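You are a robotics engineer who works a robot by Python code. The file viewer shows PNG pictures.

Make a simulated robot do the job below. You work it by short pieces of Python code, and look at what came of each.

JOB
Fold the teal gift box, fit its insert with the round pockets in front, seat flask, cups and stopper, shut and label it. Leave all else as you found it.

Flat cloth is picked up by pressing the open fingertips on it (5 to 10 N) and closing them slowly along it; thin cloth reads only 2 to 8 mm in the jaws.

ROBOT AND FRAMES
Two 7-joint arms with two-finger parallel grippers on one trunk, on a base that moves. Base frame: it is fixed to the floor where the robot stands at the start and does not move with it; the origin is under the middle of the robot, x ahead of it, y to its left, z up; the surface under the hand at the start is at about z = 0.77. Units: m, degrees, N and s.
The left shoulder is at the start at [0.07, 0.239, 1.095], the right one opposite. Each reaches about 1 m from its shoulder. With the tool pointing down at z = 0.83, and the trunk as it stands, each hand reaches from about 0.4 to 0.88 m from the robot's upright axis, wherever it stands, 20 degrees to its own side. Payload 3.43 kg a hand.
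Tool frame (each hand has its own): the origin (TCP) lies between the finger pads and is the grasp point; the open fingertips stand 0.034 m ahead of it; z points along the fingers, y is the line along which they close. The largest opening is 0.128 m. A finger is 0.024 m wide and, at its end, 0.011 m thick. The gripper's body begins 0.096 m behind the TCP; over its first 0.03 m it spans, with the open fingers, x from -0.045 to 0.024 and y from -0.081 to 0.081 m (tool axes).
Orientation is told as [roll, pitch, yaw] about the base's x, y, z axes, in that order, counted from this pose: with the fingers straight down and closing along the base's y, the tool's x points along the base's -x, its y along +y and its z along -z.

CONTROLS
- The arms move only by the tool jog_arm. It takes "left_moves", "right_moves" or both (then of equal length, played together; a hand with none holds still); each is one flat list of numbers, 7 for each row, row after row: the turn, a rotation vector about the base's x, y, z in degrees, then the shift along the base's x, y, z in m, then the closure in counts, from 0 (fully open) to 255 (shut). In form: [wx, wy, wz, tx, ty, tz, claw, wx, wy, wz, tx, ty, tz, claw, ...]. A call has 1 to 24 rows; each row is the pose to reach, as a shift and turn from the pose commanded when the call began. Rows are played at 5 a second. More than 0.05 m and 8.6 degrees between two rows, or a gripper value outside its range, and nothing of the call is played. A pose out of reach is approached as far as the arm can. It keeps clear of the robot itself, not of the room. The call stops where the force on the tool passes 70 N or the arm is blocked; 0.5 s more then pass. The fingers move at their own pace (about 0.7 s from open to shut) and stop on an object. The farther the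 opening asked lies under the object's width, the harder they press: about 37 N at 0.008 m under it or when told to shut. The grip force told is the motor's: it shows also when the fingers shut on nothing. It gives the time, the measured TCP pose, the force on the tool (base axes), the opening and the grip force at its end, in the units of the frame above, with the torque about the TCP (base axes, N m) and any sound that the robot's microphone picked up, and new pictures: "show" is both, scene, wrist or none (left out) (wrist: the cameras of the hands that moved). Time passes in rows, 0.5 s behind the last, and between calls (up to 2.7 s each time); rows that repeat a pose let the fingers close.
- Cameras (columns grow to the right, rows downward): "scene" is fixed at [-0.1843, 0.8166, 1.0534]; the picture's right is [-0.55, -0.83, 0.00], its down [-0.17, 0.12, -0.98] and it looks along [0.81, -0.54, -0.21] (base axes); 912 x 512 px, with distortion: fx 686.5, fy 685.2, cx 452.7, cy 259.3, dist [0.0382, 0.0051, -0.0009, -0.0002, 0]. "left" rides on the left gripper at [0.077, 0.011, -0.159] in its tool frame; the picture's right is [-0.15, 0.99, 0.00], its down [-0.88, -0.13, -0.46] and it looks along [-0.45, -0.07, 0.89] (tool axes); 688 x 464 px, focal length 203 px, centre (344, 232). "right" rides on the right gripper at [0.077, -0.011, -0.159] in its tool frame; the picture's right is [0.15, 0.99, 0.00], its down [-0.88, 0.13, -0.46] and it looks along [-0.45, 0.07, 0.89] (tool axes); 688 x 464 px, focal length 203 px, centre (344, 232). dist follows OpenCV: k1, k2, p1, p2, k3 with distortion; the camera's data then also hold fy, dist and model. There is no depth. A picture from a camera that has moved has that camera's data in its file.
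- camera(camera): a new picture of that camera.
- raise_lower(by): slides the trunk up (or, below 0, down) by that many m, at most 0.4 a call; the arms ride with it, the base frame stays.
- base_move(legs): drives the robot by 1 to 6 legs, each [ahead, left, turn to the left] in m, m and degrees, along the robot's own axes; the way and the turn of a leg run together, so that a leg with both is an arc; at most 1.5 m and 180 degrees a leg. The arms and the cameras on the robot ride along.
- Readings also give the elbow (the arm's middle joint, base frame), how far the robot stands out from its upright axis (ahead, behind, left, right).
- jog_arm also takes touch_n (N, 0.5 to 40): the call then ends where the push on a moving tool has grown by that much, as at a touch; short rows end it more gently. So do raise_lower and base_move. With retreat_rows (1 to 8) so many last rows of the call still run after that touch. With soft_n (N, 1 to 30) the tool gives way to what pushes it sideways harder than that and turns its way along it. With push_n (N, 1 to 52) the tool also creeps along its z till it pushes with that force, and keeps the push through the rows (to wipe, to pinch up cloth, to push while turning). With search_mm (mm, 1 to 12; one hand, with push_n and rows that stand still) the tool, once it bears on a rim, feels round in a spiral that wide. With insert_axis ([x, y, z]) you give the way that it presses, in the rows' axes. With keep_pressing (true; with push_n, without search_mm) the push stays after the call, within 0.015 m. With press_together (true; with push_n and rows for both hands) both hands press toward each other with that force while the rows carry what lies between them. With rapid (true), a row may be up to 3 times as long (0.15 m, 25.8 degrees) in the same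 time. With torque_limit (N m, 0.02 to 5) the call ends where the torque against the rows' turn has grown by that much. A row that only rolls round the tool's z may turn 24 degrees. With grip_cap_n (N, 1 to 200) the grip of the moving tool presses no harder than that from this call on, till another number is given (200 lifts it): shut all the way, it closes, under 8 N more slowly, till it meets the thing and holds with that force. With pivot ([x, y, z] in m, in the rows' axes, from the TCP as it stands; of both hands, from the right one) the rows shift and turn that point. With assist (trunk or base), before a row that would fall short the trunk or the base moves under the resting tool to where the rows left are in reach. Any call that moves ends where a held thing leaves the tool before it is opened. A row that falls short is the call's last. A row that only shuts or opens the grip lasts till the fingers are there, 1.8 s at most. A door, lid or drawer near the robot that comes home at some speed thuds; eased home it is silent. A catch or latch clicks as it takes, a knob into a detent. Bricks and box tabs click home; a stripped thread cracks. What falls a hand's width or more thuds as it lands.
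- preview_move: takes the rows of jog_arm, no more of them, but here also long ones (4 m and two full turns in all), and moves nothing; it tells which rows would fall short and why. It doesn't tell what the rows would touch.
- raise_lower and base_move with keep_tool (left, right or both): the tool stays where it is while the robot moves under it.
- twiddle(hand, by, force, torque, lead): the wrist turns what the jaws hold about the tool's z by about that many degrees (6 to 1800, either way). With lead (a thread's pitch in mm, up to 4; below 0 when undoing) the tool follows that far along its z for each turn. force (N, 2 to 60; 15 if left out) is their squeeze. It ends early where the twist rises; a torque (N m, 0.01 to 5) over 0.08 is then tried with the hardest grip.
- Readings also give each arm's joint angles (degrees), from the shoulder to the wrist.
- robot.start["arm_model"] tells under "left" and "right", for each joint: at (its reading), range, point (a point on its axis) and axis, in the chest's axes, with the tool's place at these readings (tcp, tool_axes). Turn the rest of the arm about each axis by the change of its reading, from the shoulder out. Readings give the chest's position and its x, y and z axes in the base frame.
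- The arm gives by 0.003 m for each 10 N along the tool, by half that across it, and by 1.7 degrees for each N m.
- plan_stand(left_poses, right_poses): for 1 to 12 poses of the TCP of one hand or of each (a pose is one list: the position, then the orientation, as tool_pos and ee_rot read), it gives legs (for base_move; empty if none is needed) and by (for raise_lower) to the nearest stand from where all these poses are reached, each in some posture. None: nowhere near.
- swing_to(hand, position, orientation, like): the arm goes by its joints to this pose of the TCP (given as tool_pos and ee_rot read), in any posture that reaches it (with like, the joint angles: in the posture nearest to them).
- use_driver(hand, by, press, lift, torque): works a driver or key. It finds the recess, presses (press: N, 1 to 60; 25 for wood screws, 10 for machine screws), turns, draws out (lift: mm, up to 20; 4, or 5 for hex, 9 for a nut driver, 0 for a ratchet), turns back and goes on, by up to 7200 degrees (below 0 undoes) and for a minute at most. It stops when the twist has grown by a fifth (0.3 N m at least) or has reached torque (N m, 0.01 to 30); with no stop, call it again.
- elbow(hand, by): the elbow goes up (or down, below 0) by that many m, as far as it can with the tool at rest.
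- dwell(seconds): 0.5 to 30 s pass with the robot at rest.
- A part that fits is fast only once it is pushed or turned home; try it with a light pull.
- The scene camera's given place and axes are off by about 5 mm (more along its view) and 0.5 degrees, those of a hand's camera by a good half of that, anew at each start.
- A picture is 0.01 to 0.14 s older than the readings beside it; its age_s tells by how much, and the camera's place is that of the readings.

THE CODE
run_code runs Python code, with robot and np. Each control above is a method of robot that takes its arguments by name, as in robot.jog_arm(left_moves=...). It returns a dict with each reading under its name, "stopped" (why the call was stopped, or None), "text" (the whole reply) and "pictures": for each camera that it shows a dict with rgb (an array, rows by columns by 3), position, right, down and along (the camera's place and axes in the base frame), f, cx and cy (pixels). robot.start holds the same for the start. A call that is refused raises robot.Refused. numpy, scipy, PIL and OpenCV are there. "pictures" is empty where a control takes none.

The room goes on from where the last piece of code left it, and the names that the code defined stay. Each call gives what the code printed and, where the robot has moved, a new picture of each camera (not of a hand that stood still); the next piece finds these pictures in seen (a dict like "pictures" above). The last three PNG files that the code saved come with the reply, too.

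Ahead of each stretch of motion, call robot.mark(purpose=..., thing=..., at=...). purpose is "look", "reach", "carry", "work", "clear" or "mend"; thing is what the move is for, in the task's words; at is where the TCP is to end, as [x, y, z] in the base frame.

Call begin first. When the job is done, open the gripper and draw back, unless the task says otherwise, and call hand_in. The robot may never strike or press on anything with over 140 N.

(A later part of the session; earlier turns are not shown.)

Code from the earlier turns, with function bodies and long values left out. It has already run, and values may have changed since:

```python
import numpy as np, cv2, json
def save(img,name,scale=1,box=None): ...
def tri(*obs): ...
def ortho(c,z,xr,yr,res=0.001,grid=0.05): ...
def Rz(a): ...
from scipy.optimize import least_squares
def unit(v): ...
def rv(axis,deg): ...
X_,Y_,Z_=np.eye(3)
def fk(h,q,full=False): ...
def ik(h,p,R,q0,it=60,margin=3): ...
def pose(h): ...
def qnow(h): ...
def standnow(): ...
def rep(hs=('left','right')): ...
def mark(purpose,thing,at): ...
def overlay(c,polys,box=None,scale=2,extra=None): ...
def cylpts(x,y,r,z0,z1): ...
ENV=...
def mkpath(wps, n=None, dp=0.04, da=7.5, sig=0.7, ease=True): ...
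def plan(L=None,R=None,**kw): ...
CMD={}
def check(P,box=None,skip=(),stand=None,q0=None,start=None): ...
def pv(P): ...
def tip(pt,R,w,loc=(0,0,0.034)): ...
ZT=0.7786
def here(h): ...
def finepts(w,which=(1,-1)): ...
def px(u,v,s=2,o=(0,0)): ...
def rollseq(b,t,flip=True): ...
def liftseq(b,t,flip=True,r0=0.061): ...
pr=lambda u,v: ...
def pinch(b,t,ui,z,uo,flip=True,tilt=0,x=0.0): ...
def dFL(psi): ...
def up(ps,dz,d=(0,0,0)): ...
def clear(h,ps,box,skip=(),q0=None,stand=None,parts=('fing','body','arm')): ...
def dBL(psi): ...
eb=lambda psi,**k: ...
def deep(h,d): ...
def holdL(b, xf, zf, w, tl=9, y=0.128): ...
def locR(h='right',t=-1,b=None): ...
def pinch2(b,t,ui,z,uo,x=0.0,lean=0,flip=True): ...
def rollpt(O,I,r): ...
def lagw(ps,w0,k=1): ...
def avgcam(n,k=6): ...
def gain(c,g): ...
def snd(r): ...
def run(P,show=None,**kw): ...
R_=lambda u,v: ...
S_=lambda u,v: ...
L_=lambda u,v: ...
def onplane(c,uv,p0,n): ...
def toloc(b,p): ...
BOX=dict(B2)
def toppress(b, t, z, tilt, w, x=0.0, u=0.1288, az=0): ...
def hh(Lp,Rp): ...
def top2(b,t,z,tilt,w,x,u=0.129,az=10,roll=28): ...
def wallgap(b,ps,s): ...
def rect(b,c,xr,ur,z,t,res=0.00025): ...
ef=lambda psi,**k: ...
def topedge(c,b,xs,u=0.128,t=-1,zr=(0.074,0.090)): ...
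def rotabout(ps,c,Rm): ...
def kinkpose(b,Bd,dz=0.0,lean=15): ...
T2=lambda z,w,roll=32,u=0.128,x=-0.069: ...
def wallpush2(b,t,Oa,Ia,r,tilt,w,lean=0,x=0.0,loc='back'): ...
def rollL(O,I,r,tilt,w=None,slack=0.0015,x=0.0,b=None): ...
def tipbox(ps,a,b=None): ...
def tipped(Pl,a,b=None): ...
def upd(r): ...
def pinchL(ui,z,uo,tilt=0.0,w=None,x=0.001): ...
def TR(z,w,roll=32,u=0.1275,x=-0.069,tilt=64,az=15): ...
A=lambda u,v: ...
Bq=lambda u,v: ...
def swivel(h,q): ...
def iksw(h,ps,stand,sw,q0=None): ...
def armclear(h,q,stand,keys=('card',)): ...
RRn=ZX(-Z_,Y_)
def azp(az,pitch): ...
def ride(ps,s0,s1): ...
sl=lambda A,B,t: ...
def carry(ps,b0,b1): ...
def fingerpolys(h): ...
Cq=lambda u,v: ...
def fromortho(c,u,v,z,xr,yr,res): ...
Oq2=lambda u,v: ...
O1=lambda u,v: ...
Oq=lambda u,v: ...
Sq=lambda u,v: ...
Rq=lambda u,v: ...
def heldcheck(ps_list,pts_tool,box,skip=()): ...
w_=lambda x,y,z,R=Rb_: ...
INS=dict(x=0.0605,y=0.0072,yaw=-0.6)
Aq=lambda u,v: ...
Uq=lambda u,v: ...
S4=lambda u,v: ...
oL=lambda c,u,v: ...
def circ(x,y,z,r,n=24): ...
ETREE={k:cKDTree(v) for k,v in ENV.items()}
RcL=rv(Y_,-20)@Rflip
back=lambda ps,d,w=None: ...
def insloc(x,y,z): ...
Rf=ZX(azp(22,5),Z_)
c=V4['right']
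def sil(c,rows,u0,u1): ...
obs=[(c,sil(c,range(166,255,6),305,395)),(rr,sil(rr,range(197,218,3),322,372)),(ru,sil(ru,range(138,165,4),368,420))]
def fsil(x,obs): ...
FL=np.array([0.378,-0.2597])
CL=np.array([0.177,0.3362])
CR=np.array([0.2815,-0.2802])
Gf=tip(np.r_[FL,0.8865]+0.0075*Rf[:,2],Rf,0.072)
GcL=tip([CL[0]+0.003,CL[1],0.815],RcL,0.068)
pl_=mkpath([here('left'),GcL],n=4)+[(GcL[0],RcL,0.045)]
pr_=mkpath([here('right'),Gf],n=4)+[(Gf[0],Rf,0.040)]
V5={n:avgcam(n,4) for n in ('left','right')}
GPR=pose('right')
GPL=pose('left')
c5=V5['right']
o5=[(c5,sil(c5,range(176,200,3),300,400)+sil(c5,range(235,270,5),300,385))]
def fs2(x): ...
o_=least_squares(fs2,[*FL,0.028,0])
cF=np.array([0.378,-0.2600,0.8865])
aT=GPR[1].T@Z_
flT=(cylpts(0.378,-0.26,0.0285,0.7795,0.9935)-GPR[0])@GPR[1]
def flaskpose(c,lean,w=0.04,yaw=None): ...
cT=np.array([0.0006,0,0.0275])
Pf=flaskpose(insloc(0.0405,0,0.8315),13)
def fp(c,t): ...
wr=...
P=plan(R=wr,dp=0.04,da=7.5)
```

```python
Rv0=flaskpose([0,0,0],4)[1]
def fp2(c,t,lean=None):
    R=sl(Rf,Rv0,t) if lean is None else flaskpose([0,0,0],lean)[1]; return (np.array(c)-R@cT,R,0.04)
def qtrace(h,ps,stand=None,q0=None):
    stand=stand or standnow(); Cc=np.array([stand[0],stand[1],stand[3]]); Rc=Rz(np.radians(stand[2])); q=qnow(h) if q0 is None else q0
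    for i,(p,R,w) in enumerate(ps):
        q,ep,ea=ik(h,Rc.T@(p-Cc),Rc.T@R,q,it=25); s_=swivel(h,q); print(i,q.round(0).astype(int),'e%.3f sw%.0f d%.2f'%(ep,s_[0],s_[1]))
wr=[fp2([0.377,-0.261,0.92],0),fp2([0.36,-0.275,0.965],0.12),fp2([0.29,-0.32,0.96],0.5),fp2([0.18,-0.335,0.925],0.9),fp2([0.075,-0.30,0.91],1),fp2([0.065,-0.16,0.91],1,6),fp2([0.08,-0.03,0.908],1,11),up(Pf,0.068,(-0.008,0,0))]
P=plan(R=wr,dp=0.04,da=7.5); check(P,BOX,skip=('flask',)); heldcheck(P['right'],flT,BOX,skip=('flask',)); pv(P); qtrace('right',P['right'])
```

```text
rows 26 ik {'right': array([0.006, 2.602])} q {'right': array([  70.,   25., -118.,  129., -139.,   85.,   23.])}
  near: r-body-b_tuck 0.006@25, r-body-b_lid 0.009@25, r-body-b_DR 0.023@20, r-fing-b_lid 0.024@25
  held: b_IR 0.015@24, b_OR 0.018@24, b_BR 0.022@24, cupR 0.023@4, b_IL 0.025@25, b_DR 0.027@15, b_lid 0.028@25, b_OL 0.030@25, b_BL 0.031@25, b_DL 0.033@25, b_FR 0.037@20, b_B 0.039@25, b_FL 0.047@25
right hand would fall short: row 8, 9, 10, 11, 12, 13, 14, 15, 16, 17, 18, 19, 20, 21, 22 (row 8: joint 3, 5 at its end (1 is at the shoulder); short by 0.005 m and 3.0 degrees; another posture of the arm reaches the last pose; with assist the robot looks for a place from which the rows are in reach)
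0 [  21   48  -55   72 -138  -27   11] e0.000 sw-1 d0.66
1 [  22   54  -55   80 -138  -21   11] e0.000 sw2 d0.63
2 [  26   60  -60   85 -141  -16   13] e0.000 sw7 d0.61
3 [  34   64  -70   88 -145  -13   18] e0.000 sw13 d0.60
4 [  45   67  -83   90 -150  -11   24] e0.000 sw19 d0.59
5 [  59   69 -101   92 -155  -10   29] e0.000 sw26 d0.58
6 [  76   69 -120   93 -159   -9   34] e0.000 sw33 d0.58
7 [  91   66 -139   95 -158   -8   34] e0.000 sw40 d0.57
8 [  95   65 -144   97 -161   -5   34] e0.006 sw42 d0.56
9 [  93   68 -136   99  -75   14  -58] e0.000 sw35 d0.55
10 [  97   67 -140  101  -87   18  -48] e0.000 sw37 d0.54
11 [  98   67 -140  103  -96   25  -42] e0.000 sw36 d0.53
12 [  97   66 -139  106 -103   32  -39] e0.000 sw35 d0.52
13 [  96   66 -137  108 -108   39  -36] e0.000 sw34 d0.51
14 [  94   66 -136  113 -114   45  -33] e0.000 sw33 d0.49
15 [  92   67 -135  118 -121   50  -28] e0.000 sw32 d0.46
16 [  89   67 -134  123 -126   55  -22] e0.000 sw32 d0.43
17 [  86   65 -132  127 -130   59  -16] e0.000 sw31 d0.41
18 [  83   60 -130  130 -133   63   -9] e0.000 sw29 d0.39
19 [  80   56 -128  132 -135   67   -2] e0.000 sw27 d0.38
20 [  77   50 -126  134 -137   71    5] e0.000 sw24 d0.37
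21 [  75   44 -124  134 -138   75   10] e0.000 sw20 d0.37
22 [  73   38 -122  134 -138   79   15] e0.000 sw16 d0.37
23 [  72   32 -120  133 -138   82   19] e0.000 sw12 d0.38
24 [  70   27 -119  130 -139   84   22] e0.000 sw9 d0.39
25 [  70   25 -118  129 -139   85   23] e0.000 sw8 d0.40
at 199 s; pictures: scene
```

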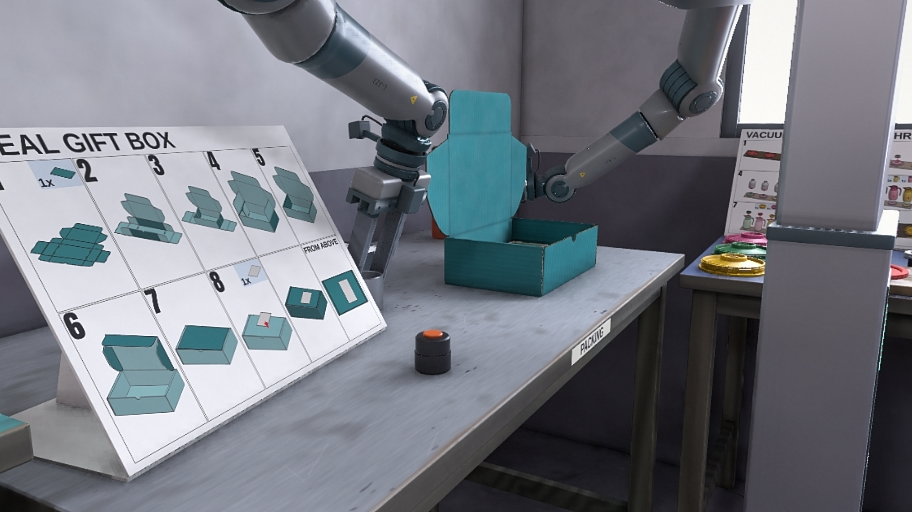

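```python
def fkT(h,q,stand=None):
    stand=stand or standnow(); Cc=np.array([stand[0],stand[1],stand[3]]); Rc=Rz(np.radians(stand[2])); p,R=fk(h,q); return Cc+Rc@p,Rc@R
st=standnow()
A=fp2([0.368,-0.268,0.955],0.05); qa,_=iksw('right',A,st,3)
Bp=fp2([0.10,-0.315,0.915],0.97); qb,_=iksw('right',Bp,st,5,np.array([60,60,-90,120,-130,60,-20.]))
print(qa.round(0),qb.round(0))
mid=[(*fkT('right',qa+(qb-qa)*t),0.04) for t in (0.2,0.4,0.6,0.8)]
for m_ in mid: print((m_[0]+m_[1]@cT).round(3),m_[1][:,2].round(2),(m_[1]@aT).round(2))
wr=[fp2([0.377,-0.261,0.92],0),A]+mid+[Bp,fp2([0.06,-0.18,0.912],1,5),fp2([0.08,-0.03,0.908],1,11),up(Pf,0.068,(-0.008,0,0))]
P=plan(R=wr,dp=0.045,da=8); check(P,BOX,skip=('flask',)); heldcheck(P['right'],flT,BOX,skip=('flask',)); pv(P); qtrace('right',P['right'])
```

```text
[  22.   56.  -57.   83. -132.  -20.    7.] [  28.   71.  -57.  121. -125.   74.  -42.]
[ 0.347 -0.259  0.926] [ 0.83  0.39 -0.41] [0.2  0.32 0.93]
[ 0.305 -0.257  0.903] [ 0.69  0.35 -0.63] [0.29 0.57 0.77]
[ 0.246 -0.265  0.891] [ 0.51  0.26 -0.82] [0.3  0.79 0.54]
[ 0.176 -0.284  0.894] [ 0.3   0.13 -0.94] [0.21 0.93 0.29]
rows 23 ik {'right': array([0.   , 0.001])} q {'right': array([  51.,   30.,  -96.,  129., -144.,   98.,    6.])}
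  near: r-body-b_tuck 0.006@22, r-body-b_lid 0.009@22, r-fing-b_lid 0.024@22, r-body-b_DR 0.025@18
  held: cupR 0.001@5, b_DR 0.009@12, b_IR 0.014@21, b_OR 0.017@21, b_BR 0.021@21, b_IL 0.025@22, b_lid 0.028@22, b_OL 0.030@22, b_BL 0.031@22, b_DL 0.033@22, b_FR 0.038@18, b_B 0.039@22, b_FL 0.047@22
every row is in reach
0 [  21   49  -55   73 -138  -27   11] e0.000 sw-1 d0.66
1 [  20   54  -54   81 -137  -19    9] e0.000 sw0 d0.63
2 [  21   57  -54   86 -138  -12    7] e0.000 sw2 d0.61
3 [  23   58  -56   89 -139   -4    6] e0.000 sw3 d0.59
4 [  25   61  -60   93 -140    2    5] e0.000 sw5 d0.58
5 [  30   63  -65   96 -140    8    3] e0.000 sw8 d0.57
6 [  35   65  -72   99 -139   14    0] e0.000 sw11 d0.55
7 [  40   66  -78  102 -136   20   -4] e0.000 sw14 d0.54
8 [  44   68  -82  105 -133   26   -9] e0.000 sw15 d0.52
9 [  47   69  -85  108 -130   33  -15] e0.000 sw16 d0.51
10 [  50   70  -87  111 -128   39  -20] e0.000 sw16 d0.50
11 [  52   71  -89  113 -127   46  -24] e0.000 sw17 d0.48
12 [  54   72  -91  116 -125   53  -29] e0.000 sw17 d0.47
13 [  56   73  -92  119 -124   60  -32] e0.000 sw17 d0.45
14 [  56   72  -93  123 -126   66  -32] e0.000 sw16 d0.43
15 [  55   69  -93  127 -129   71  -26] e0.000 sw14 d0.41
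16 [  55   65  -94  131 -132   76  -19] e0.000 sw11 d0.39
17 [  54   59  -95  133 -135   82  -12] e0.000 sw7 d0.37
18 [  53   52  -95  135 -138   87   -7] e0.000 sw2 d0.37
19 [  52   46  -95  134 -140   91   -2] e0.000 sw-4 d0.37
20 [  52   39  -95  133 -142   95    2] e0.000 sw-9 d0.37
21 [  51   32  -96  130 -144   98    5] e0.000 sw-13 d0.39
22 [  51   30  -96  129 -144   98    6] e0.000 sw-14 d0.40
at 199 s; pictures: scene
```

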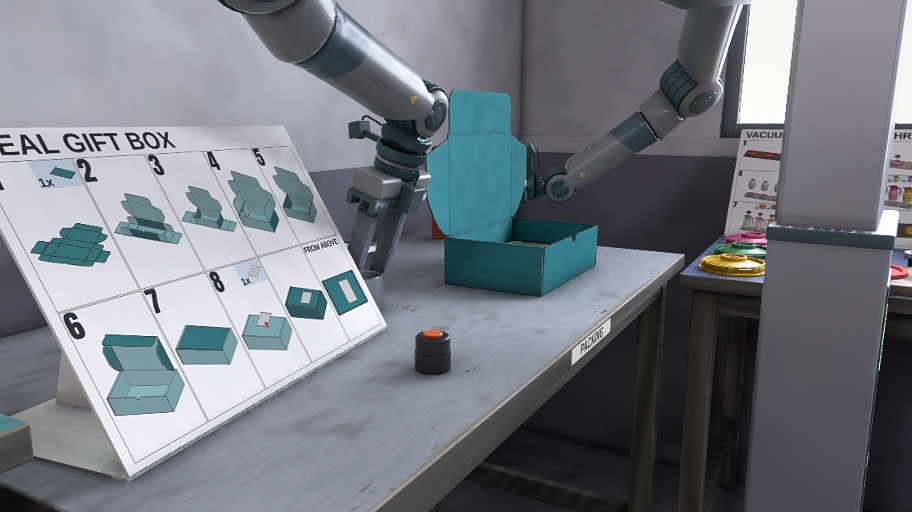

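```python
A=fp2([0.372,-0.27,0.975],0.05)
mid2=[up(m_,dz,(dx,dy,0)) for m_,dz,dy,dx in zip(mid,(0.05,0.06,0.055,0.035),(-0.015,-0.035,-0.045,-0.04),(0.005,0.005,0,0))]
Bp=fp2([0.09,-0.32,0.92],0.97)
wr=[fp2([0.378,-0.261,0.93],0),A]+mid2+[Bp,fp2([0.055,-0.18,0.915],1,5),fp2([0.078,-0.03,0.912],1,11),up(Pf,0.072,(-0.008,0,0))]
P=plan(R=wr,dp=0.045,da=8); check(P,BOX,skip=('flask',)); heldcheck(P['right'],flT,BOX,skip=('flask',)); pv(P)
```

```text
rows 23 ik {'right': array([0.   , 0.001])} q {'right': array([  63.,   28., -109.,  129., -140.,   91.,   16.])}
  near: r-body-b_tuck 0.006@22, r-body-b_lid 0.012@22, r-fing-b_lid 0.024@22, r-body-b_DR 0.030@18
  held: b_IR 0.018@21, b_OR 0.020@21, b_DR 0.025@14, b_BR 0.025@21, b_IL 0.026@22, b_lid 0.028@22, cupR 0.030@5, b_OL 0.032@22, b_DL 0.033@22, b_BL 0.034@22, b_FR 0.039@18, b_B 0.042@22
every row is in reach
at 199 s; pictures: scene
```

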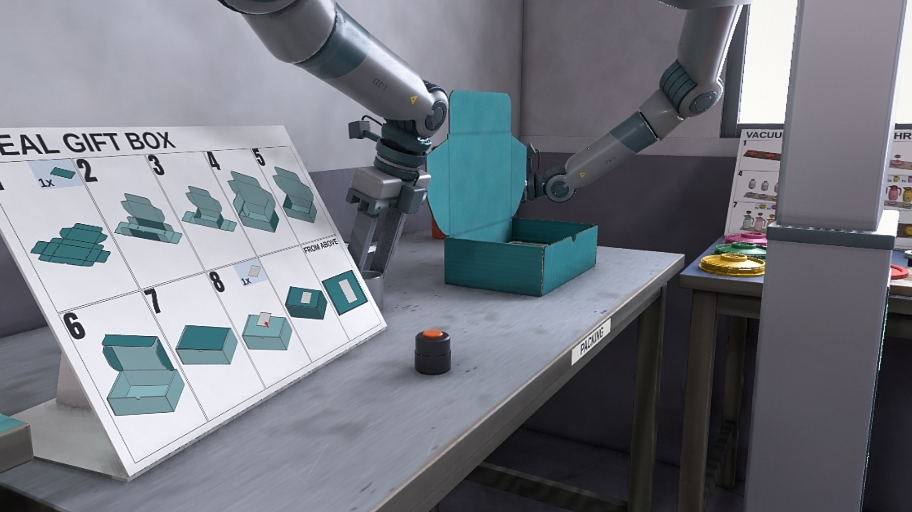

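```python
mark('carry','flask',Pf[0])
r=run(P); rep()
V6={n:avgcam(n,5) for n in ('scene','left','right')}
save(V6['right']['rgb'],'a.png',2); save(V6['scene']['rgb'],'b.png',5,(420,130,630,305))
```

```text
t 204.7 stopped: None []
  l p [0.1668 0.3373 0.8484] z [ 0.342  0.004 -0.94 ] x [0.94  0.001 0.342] F [ 0.3 -0.4 -0.2] M [-0.01  0.   -0.01] w 0.0568 g 36.7 q [  52.   46. -105.  120. -158.   72.   98.]
  r p [0.086  0.0087 0.9286] z [ 0.223 -0.085 -0.971] x [ 0.023  0.996 -0.082] F [-0.1 -0.4 -3. ] M [ 0.03  0.01 -0.01] w 0.0565 g 37.7 q [  58.   29. -104.  130. -142.   95.   13.]
at 205 s; pictures: scene, right, a.png, b.png
```

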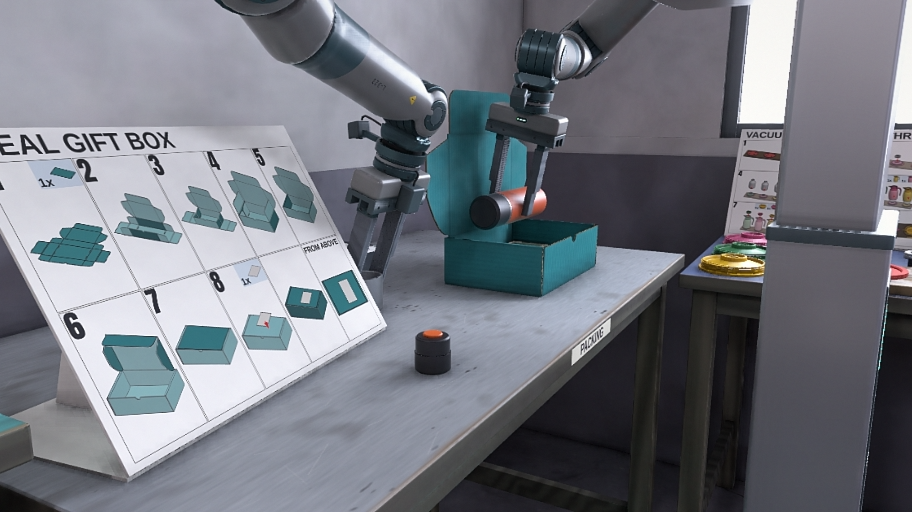

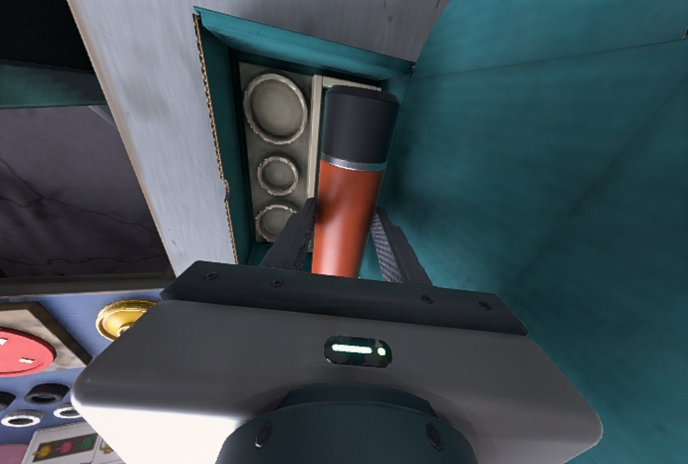

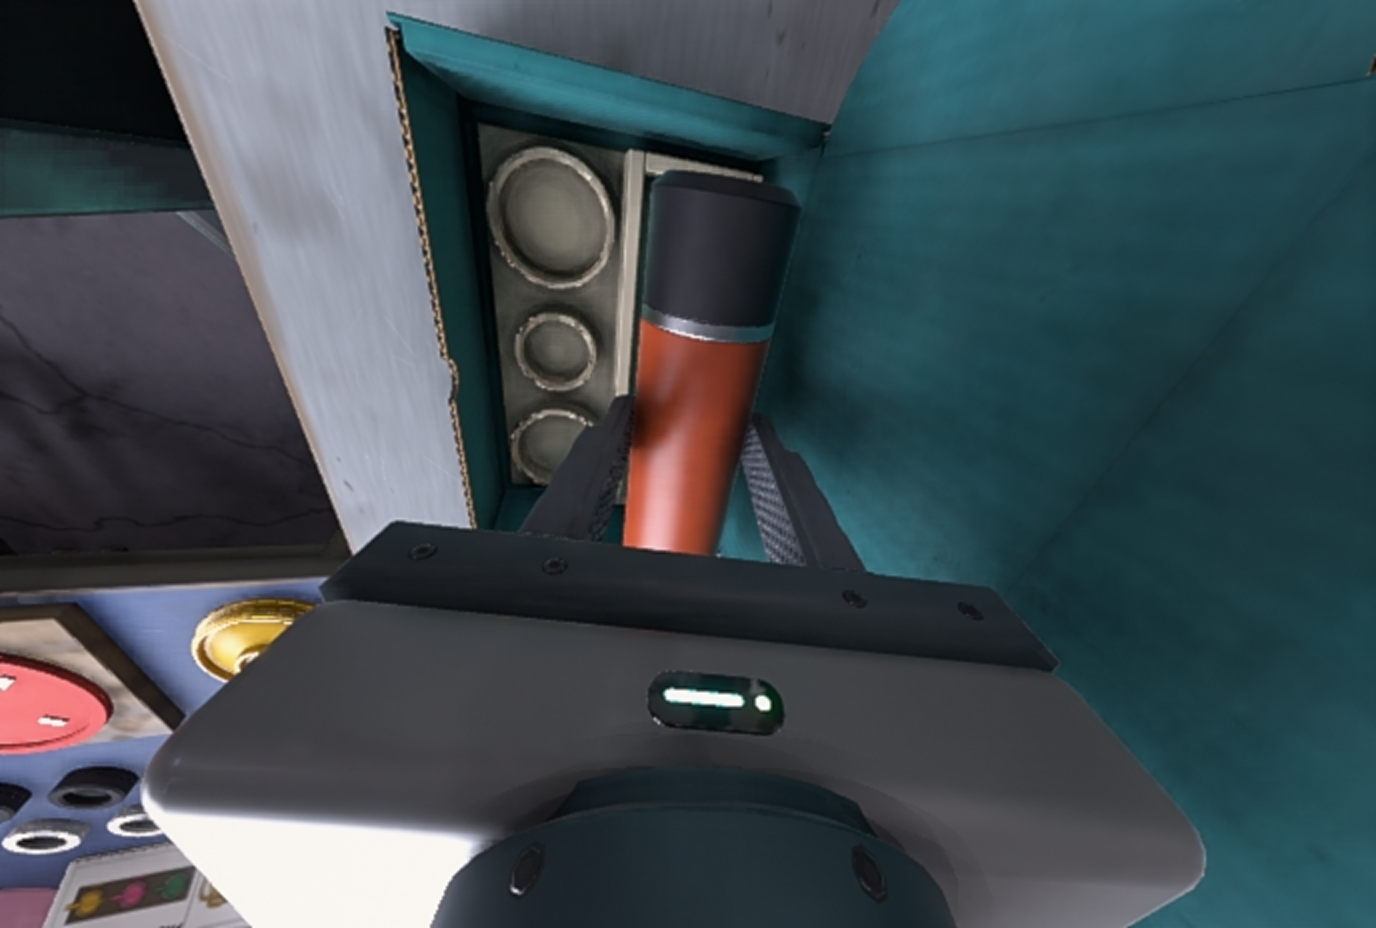

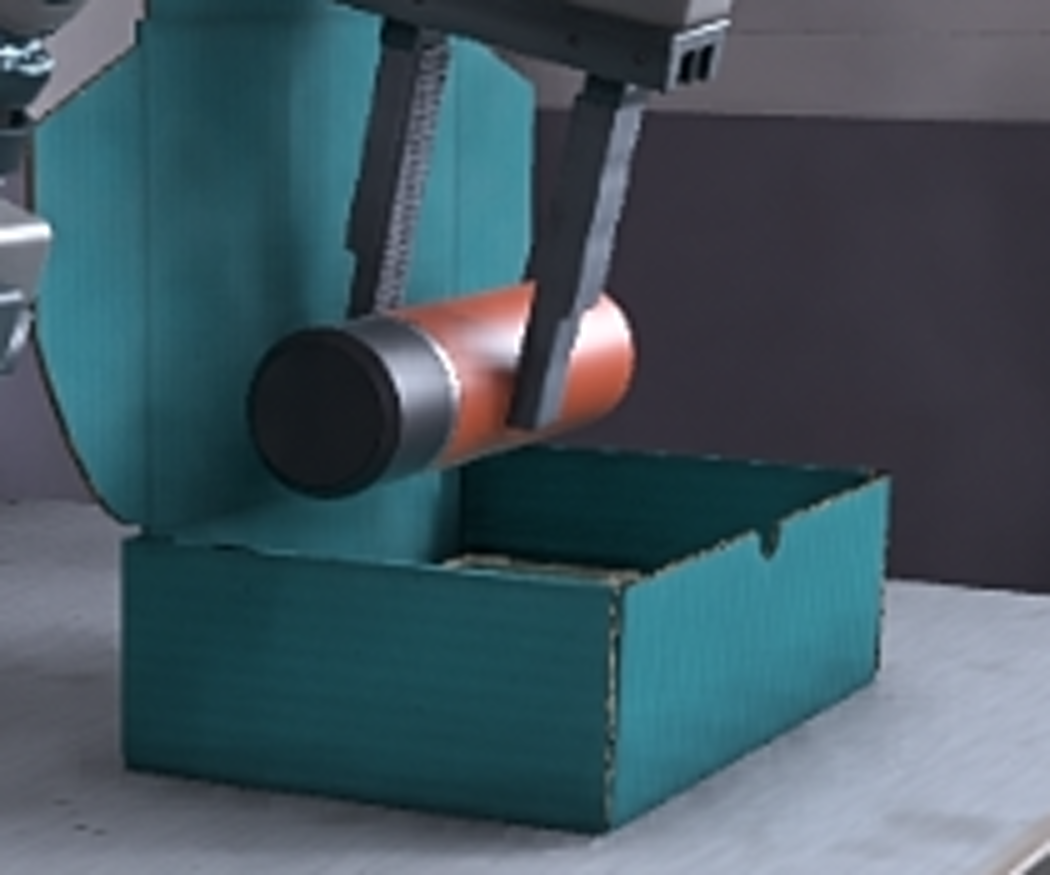

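```python
c6=V6['right']; p,R=pose('right'); cc=p+R@cT; ax=R@aT; print(cc,ax)
def ring(cc,ax,s_,r): 
    e1=unit(np.cross(ax,Z_)); e2=np.cross(ax,e1); a=np.linspace(0,2*np.pi,32,endpoint=False); return cc+ax*s_+r*(np.outer(np.cos(a),e1)+np.outer(np.sin(a),e2))
save(overlay(c6,{'e':ring(cc,ax,0.107,0.024),'f':ring(cc,ax,0.1025,0.028),'m':ring(cc,ax,0,0.028)},(295,60,420,290),5),'a.png')
save(np.hstack([ortho(c6,0.8136,(-0.03,0.16),(-0.135,0.15),0.0003,0.01)]),'b.png')
save(np.hstack([ortho(c6,0.798,(-0.03,0.10),(-0.135,0.15),0.0003,0.01)]),'c.png')
```

```text
[0.0921 0.007  0.9018] [0.0056 1.     0.0016]
at 205 s; pictures: a.png, b.png, c.png
```

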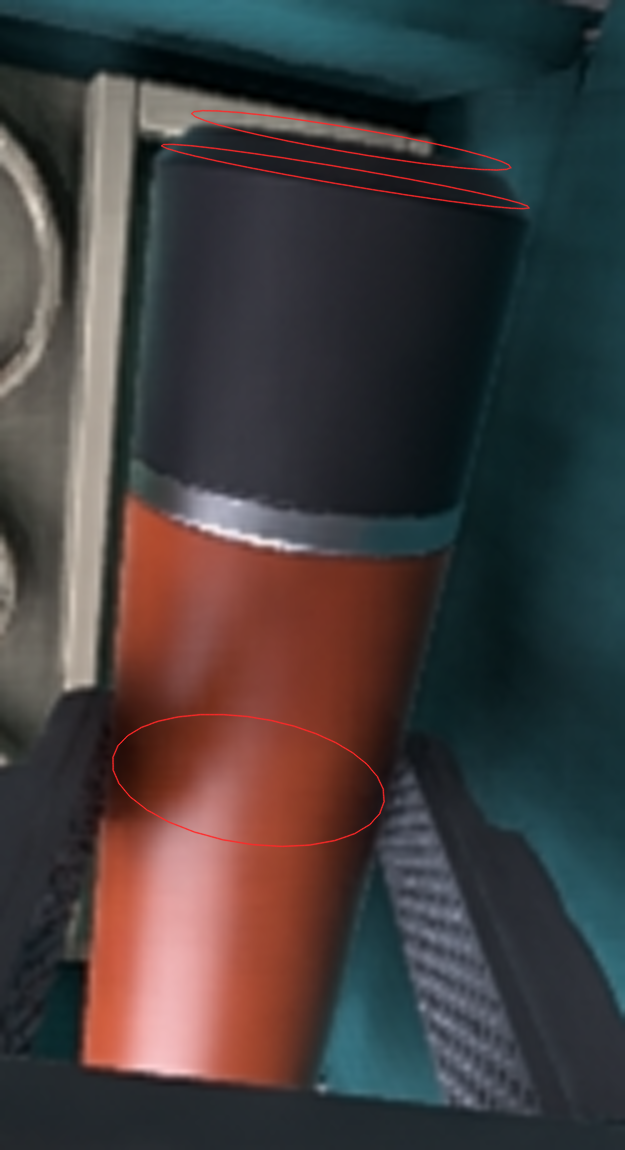

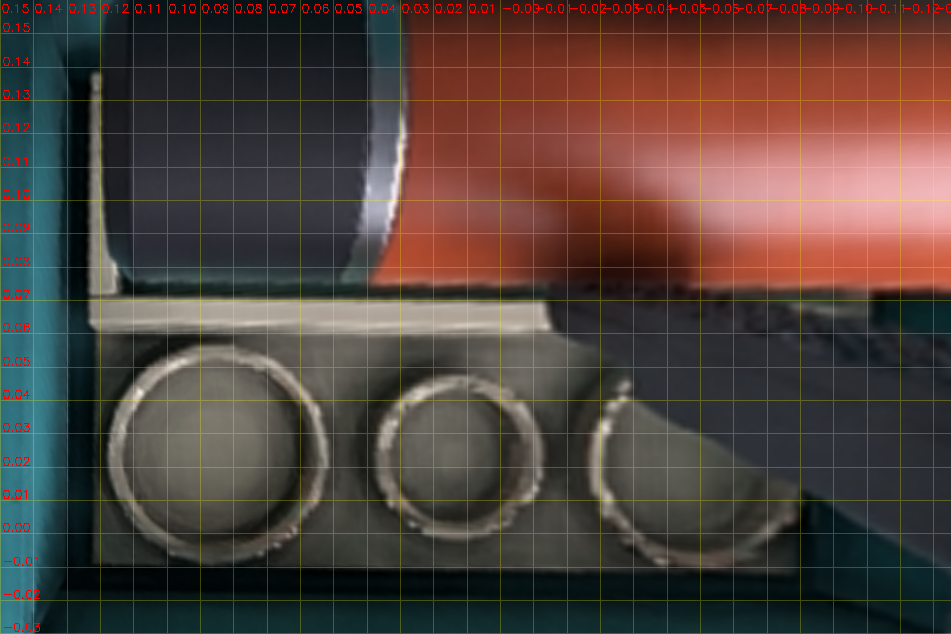

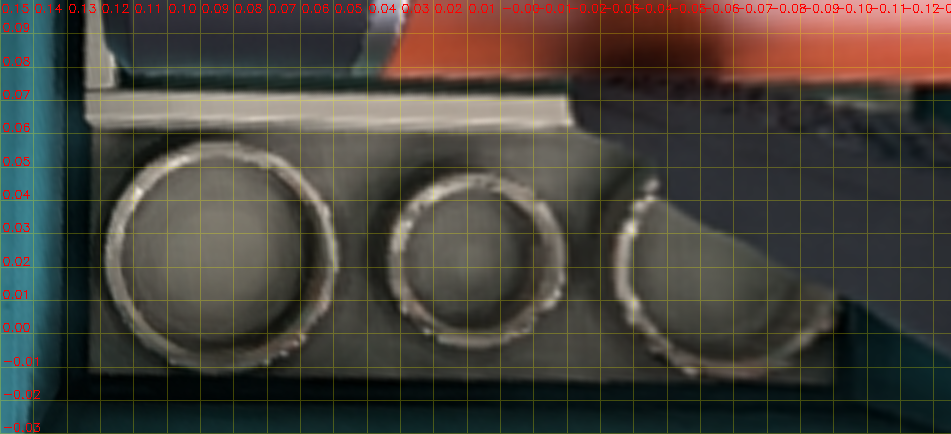

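```python
CMD.pop('right',None); h0=here('right')
Rn=rv(Z_,-0.45)@h0[1]
fpose=lambda z:(np.array([0.1007,0.0070,z])-Rn@cT,Rn,0.04)
pr_=mkpath([h0,fpose(0.885),fpose(0.838)],dp=0.02,sig=0.3)+[fpose(0.8335),fpose(0.8308)]
mark('carry','flask',pr_[-1][0])
r=run({'right':pr_}); rep(['right'])
V7={n:avgcam(n,4) for n in ('scene','right')}
save(V7['right']['rgb'],'a.png',4,(220,40,470,290)); save(V7['scene']['rgb'],'b.png',4,(410,80,630,305))
```

```text
t 206.3 stopped: None []
  r p [0.0925 0.0094 0.8588] z [ 0.225 -0.093 -0.97 ] x [ 0.034  0.996 -0.087] F [ 0.6 -0.4 -0.5] M [ 0.03 -0.01  0.  ] w 0.0565 g 36.8 q [  54.   28. -107.  121. -148.   88.   10.]
at 206 s; pictures: scene, right, a.png, b.png
```

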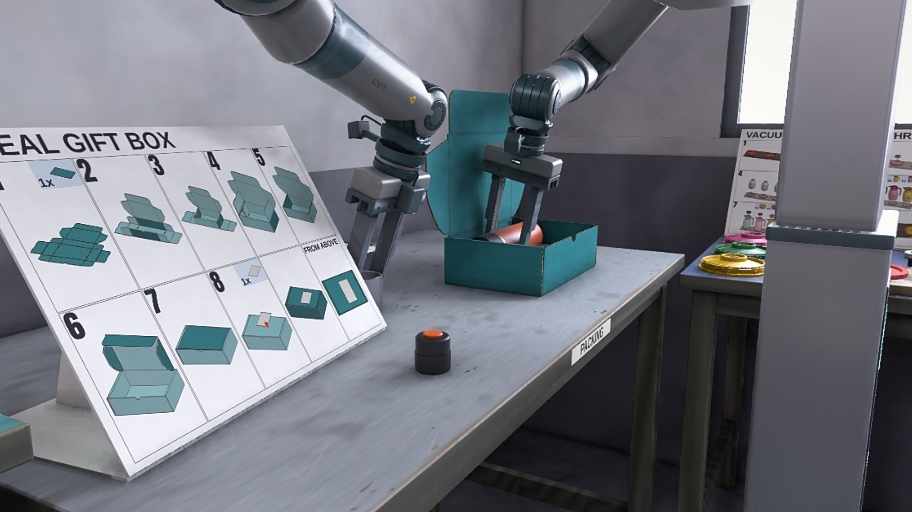

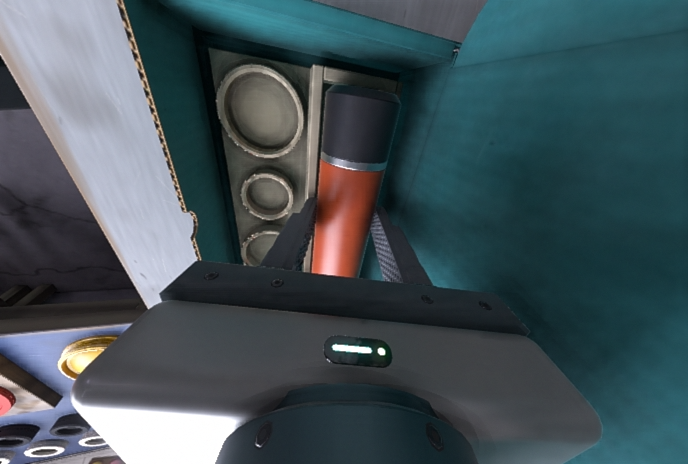

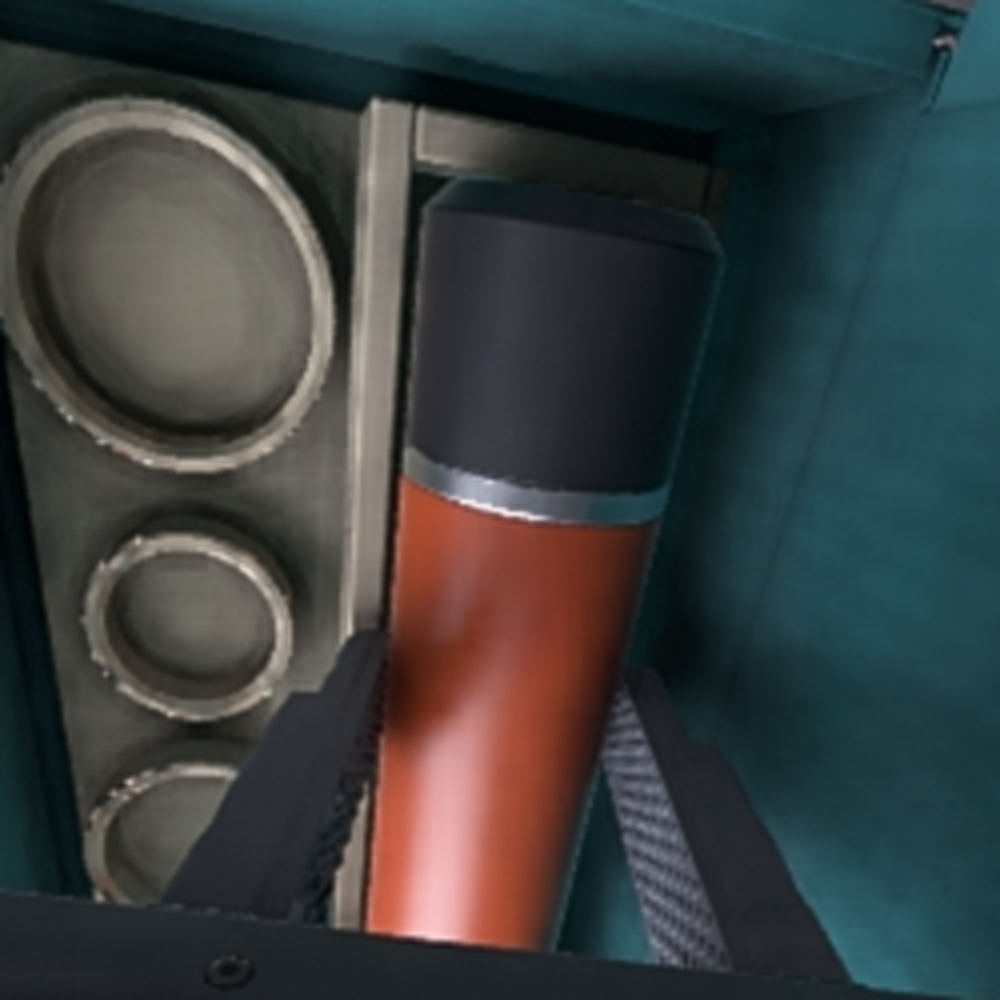

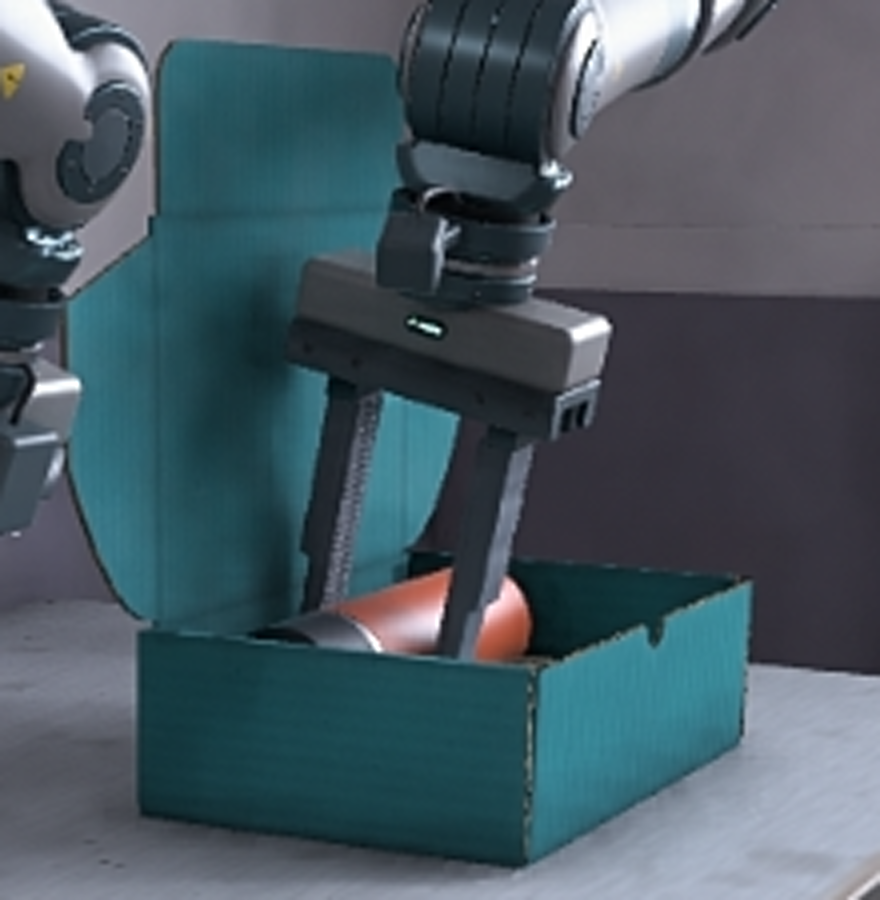

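```python
h0=here('right')
mark('clear','flask',h0[0])
r=run({'right':[(h0[0],h0[1],0.0625)]}); rep(['right'])
V8={n:avgcam(n,4) for n in ('scene','right')}
save(V8['right']['rgb'],'a.png',4,(220,40,470,290))
save(ortho(V8['right'],0.8136,(-0.03,0.16),(-0.09,0.15),0.00025,0.01),'b.png')
```

```text
> left_mean force: [0.01, -0.02, 0.23]
  > right_mean force: [0.35, -0.22, 1.55]
t 206.9 stopped: None []
  r p [0.0923 0.0098 0.8592] z [ 0.222 -0.089 -0.971] x [ 0.032  0.996 -0.084] F [-1.  -0.   4.4] M [0.03 0.15 0.03] w 0.0622 g 0.0 q [  54.   28. -107.  120. -148.   87.   10.]
at 207 s; pictures: scene, right, a.png, b.png
```

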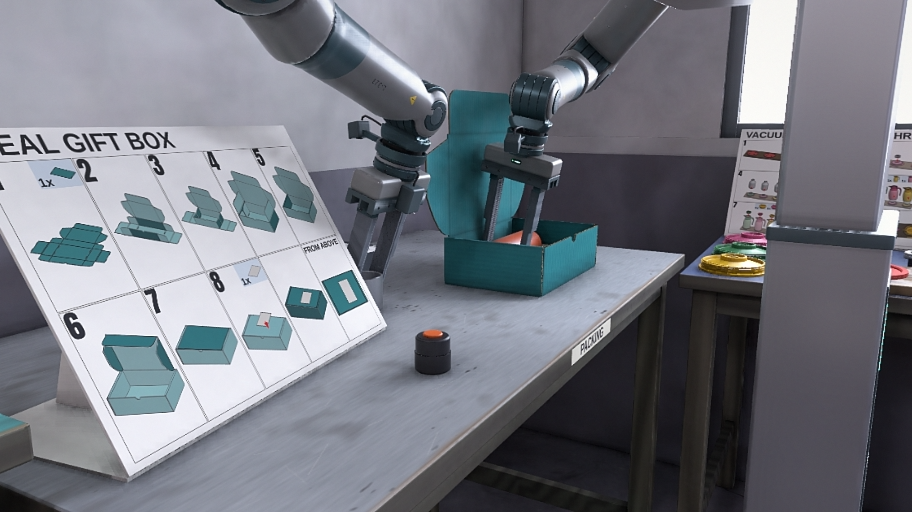

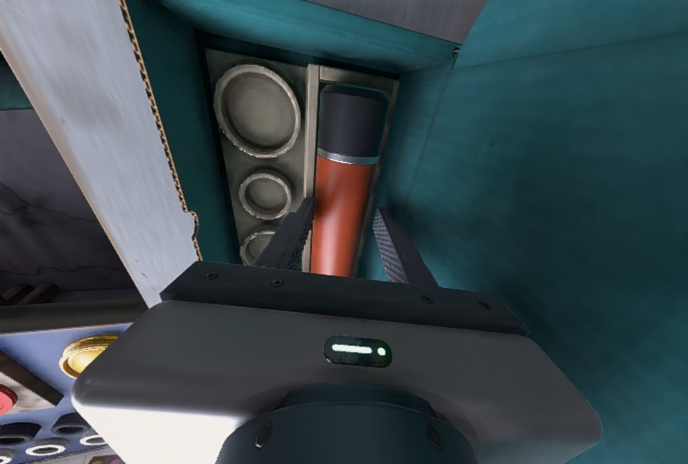

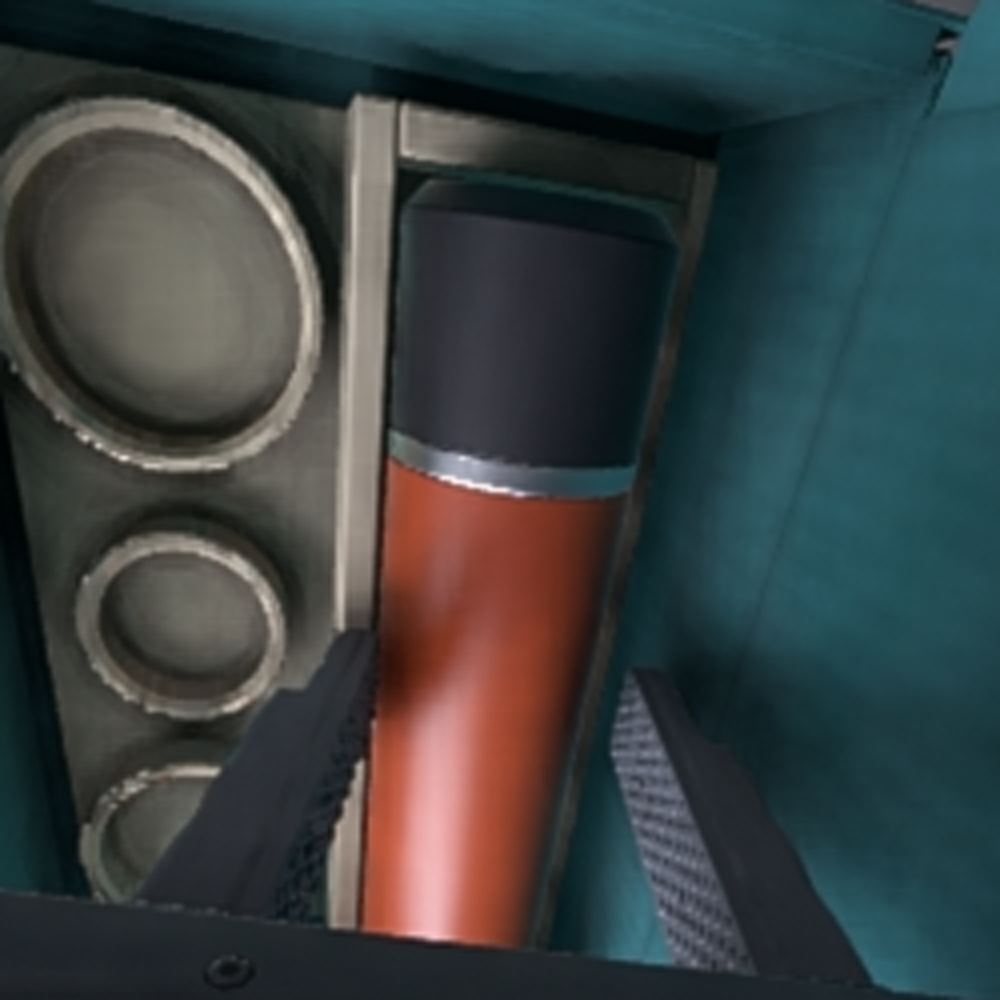

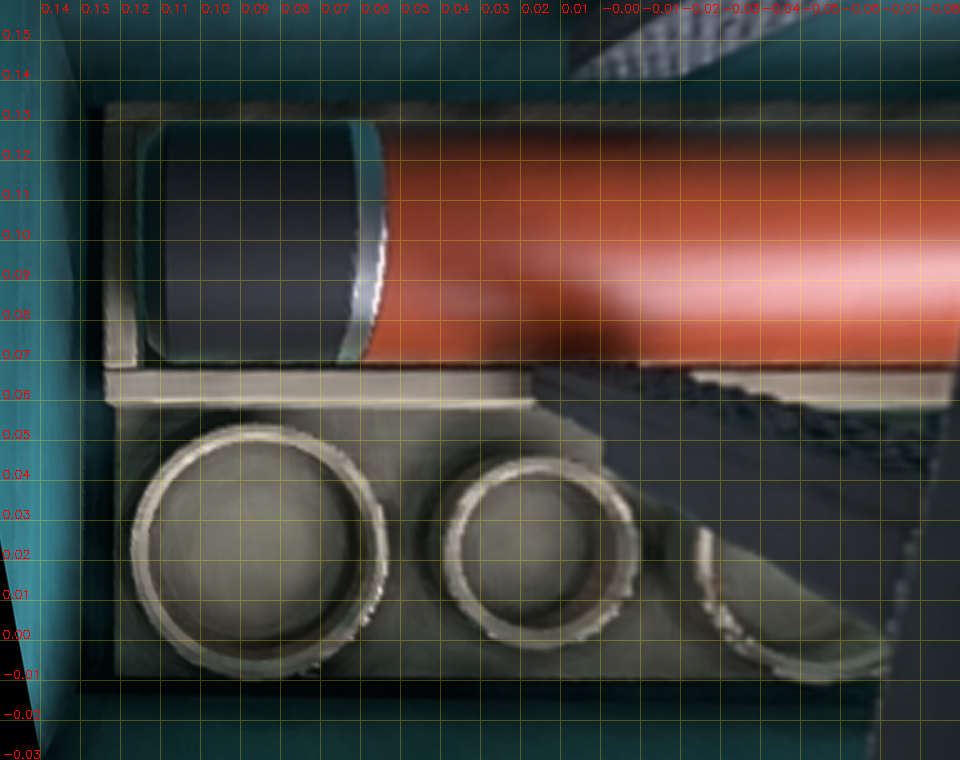

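```python
ENV.pop('flask',None); ETREE.pop('flask',None)
INS.update(x=0.0585,y=0.0072,yaw=0.0)
RcR=rv(Z_,45)@RRn
GcR=tip([CR[0],CR[1],0.815],RcR,0.072)
h0=here('right')
wr=[h0,up(h0,0.03,(-0.004,0,0)),(np.array([0.075,-0.01,0.922]),sl(h0[1],RcR,0.1),0.0625),(np.array([0.05,-0.17,0.925]),sl(h0[1],RcR,0.55),0.066),(np.array([0.09,-0.30,0.92]),sl(h0[1],RcR,0.85),0.07),(np.array([0.22,-0.305,0.91]),RcR,0.072),up(GcR,0.04)]
g=here('left'); cupT=(np.array([CL[0],CL[1],ZT])-GPL[0])@GPL[1]; cupT[1]=0; print(cupT)
cupPT=(cylpts(*CL,0.0285,ZT,0.834)-GPL[0])@GPL[1]
cp=lambda x,y,z:(np.array([x,y,z])-RcL@cupT,RcL,0.045)
rl=insloc(-0.038,0.0765,0); print(rl)
wl=[g,cp(0.172,0.337,0.792),cp(0.15,0.335,0.83),cp(0.09,0.30,0.88),cp(0.035,0.19,0.885),cp(rl[0],rl[1]+0.004,0.882),cp(rl[0],rl[1],0.84)]
pr_=mkpath(wr,dp=0.04); pl_=mkpath(wl,n=len(pr_),sig=0.5); P={'left':pl_,'right':pr_}
check(P,BOX,skip=('cupL',)); heldcheck(pl_,cupPT,BOX,skip=('cupL',)); pv(P)
```

```text
[-0.0148  0.      0.0703]
[0.0205 0.0837 0.    ]
rows 16 ik {'left': array([0.006, 0.631]), 'right': array([0.   , 0.001])} q {'left': array([  58.,    2., -118.,  124., -146.,  101.,  134.]), 'right': array([  78.,   46., -118.,   83.,  -95.,   53.,  -99.])}
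  near: r-body-b_lid 0.003@0, r-body-b_tuck 0.008@0, r-fing-b_B 0.010@0, r-fing-b_lid 0.010@0, r-body-b_DR 0.019@4, r-fing-cupR 0.021@15, l-fing-disp 0.023@0, r-fing-b_IR 0.024@4, r-fing-b_OR 0.025@4, l-fing-b_IL 0.025@15, l-fing-card 0.027@0, r-fing-b_FR 0.029@4, l-fing-b_OL 0.030@15, l-fing-b_FL 0.031@15, l-body-card 0.033@0
  held: disp 0.009@0, b_IL 0.020@13, b_F 0.020@15, b_OL 0.022@12, b_FL 0.025@13, b_BL 0.043@11, card 0.043@1
every row is in reach
at 207 s; pictures: scene
```

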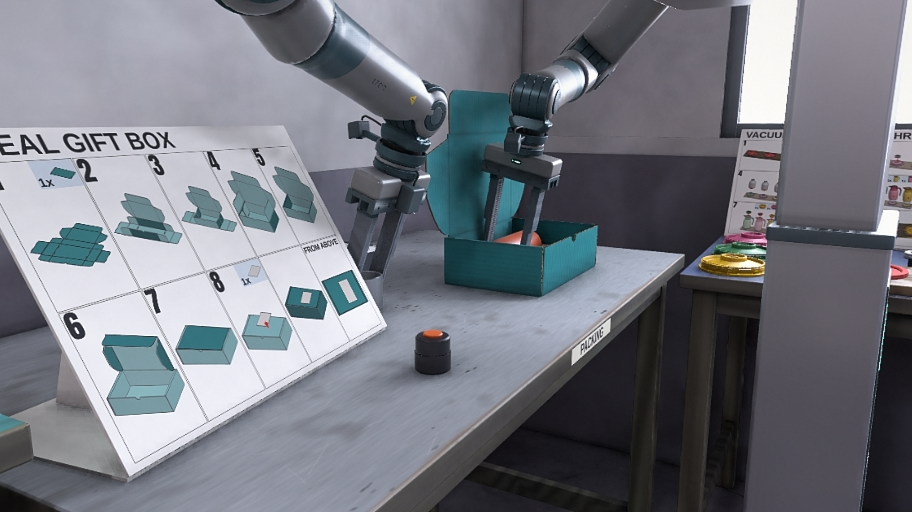

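```python
mark('carry','cups',cp(rl[0],rl[1],0.7846)[0])
r=run(P); rep()
V9={n:avgcam(n,4) for n in ('scene','left','right')}
save(V9['left']['rgb'],'a.png',4,(220,90,500,300))
save(ortho(V9['left'],0.798,(-0.04,0.10),(-0.12,0.15),0.00025,0.01),'b.png')
save(ortho(V9['right'],0.834,(0.22,0.34),(-0.34,-0.22),0.0002,0.01),'c.png')
```

```text
t 211.6 stopped: None []
  l p [0.0084 0.0834 0.9113] z [ 0.342  0.001 -0.94 ] x [0.94  0.003 0.342] F [ 0.2 -0.8  0.5] M [ 0.04 -0.01 -0.01] w 0.0568 g 37.3 q [  60.    1. -120.  125. -145.  101.  137.]
  r p [ 0.2804 -0.2822  0.8911] z [ 0.002 -0.    -1.   ] x [-0.703  0.711 -0.002] F [ 0.1  0.3 -0.1] M [0.   0.02 0.02] w 0.0723 g 0.1 q [  78.   47. -117.   84.  -96.   54.  -97.]
at 212 s; pictures: scene, right, left, a.png, b.png, c.png
```

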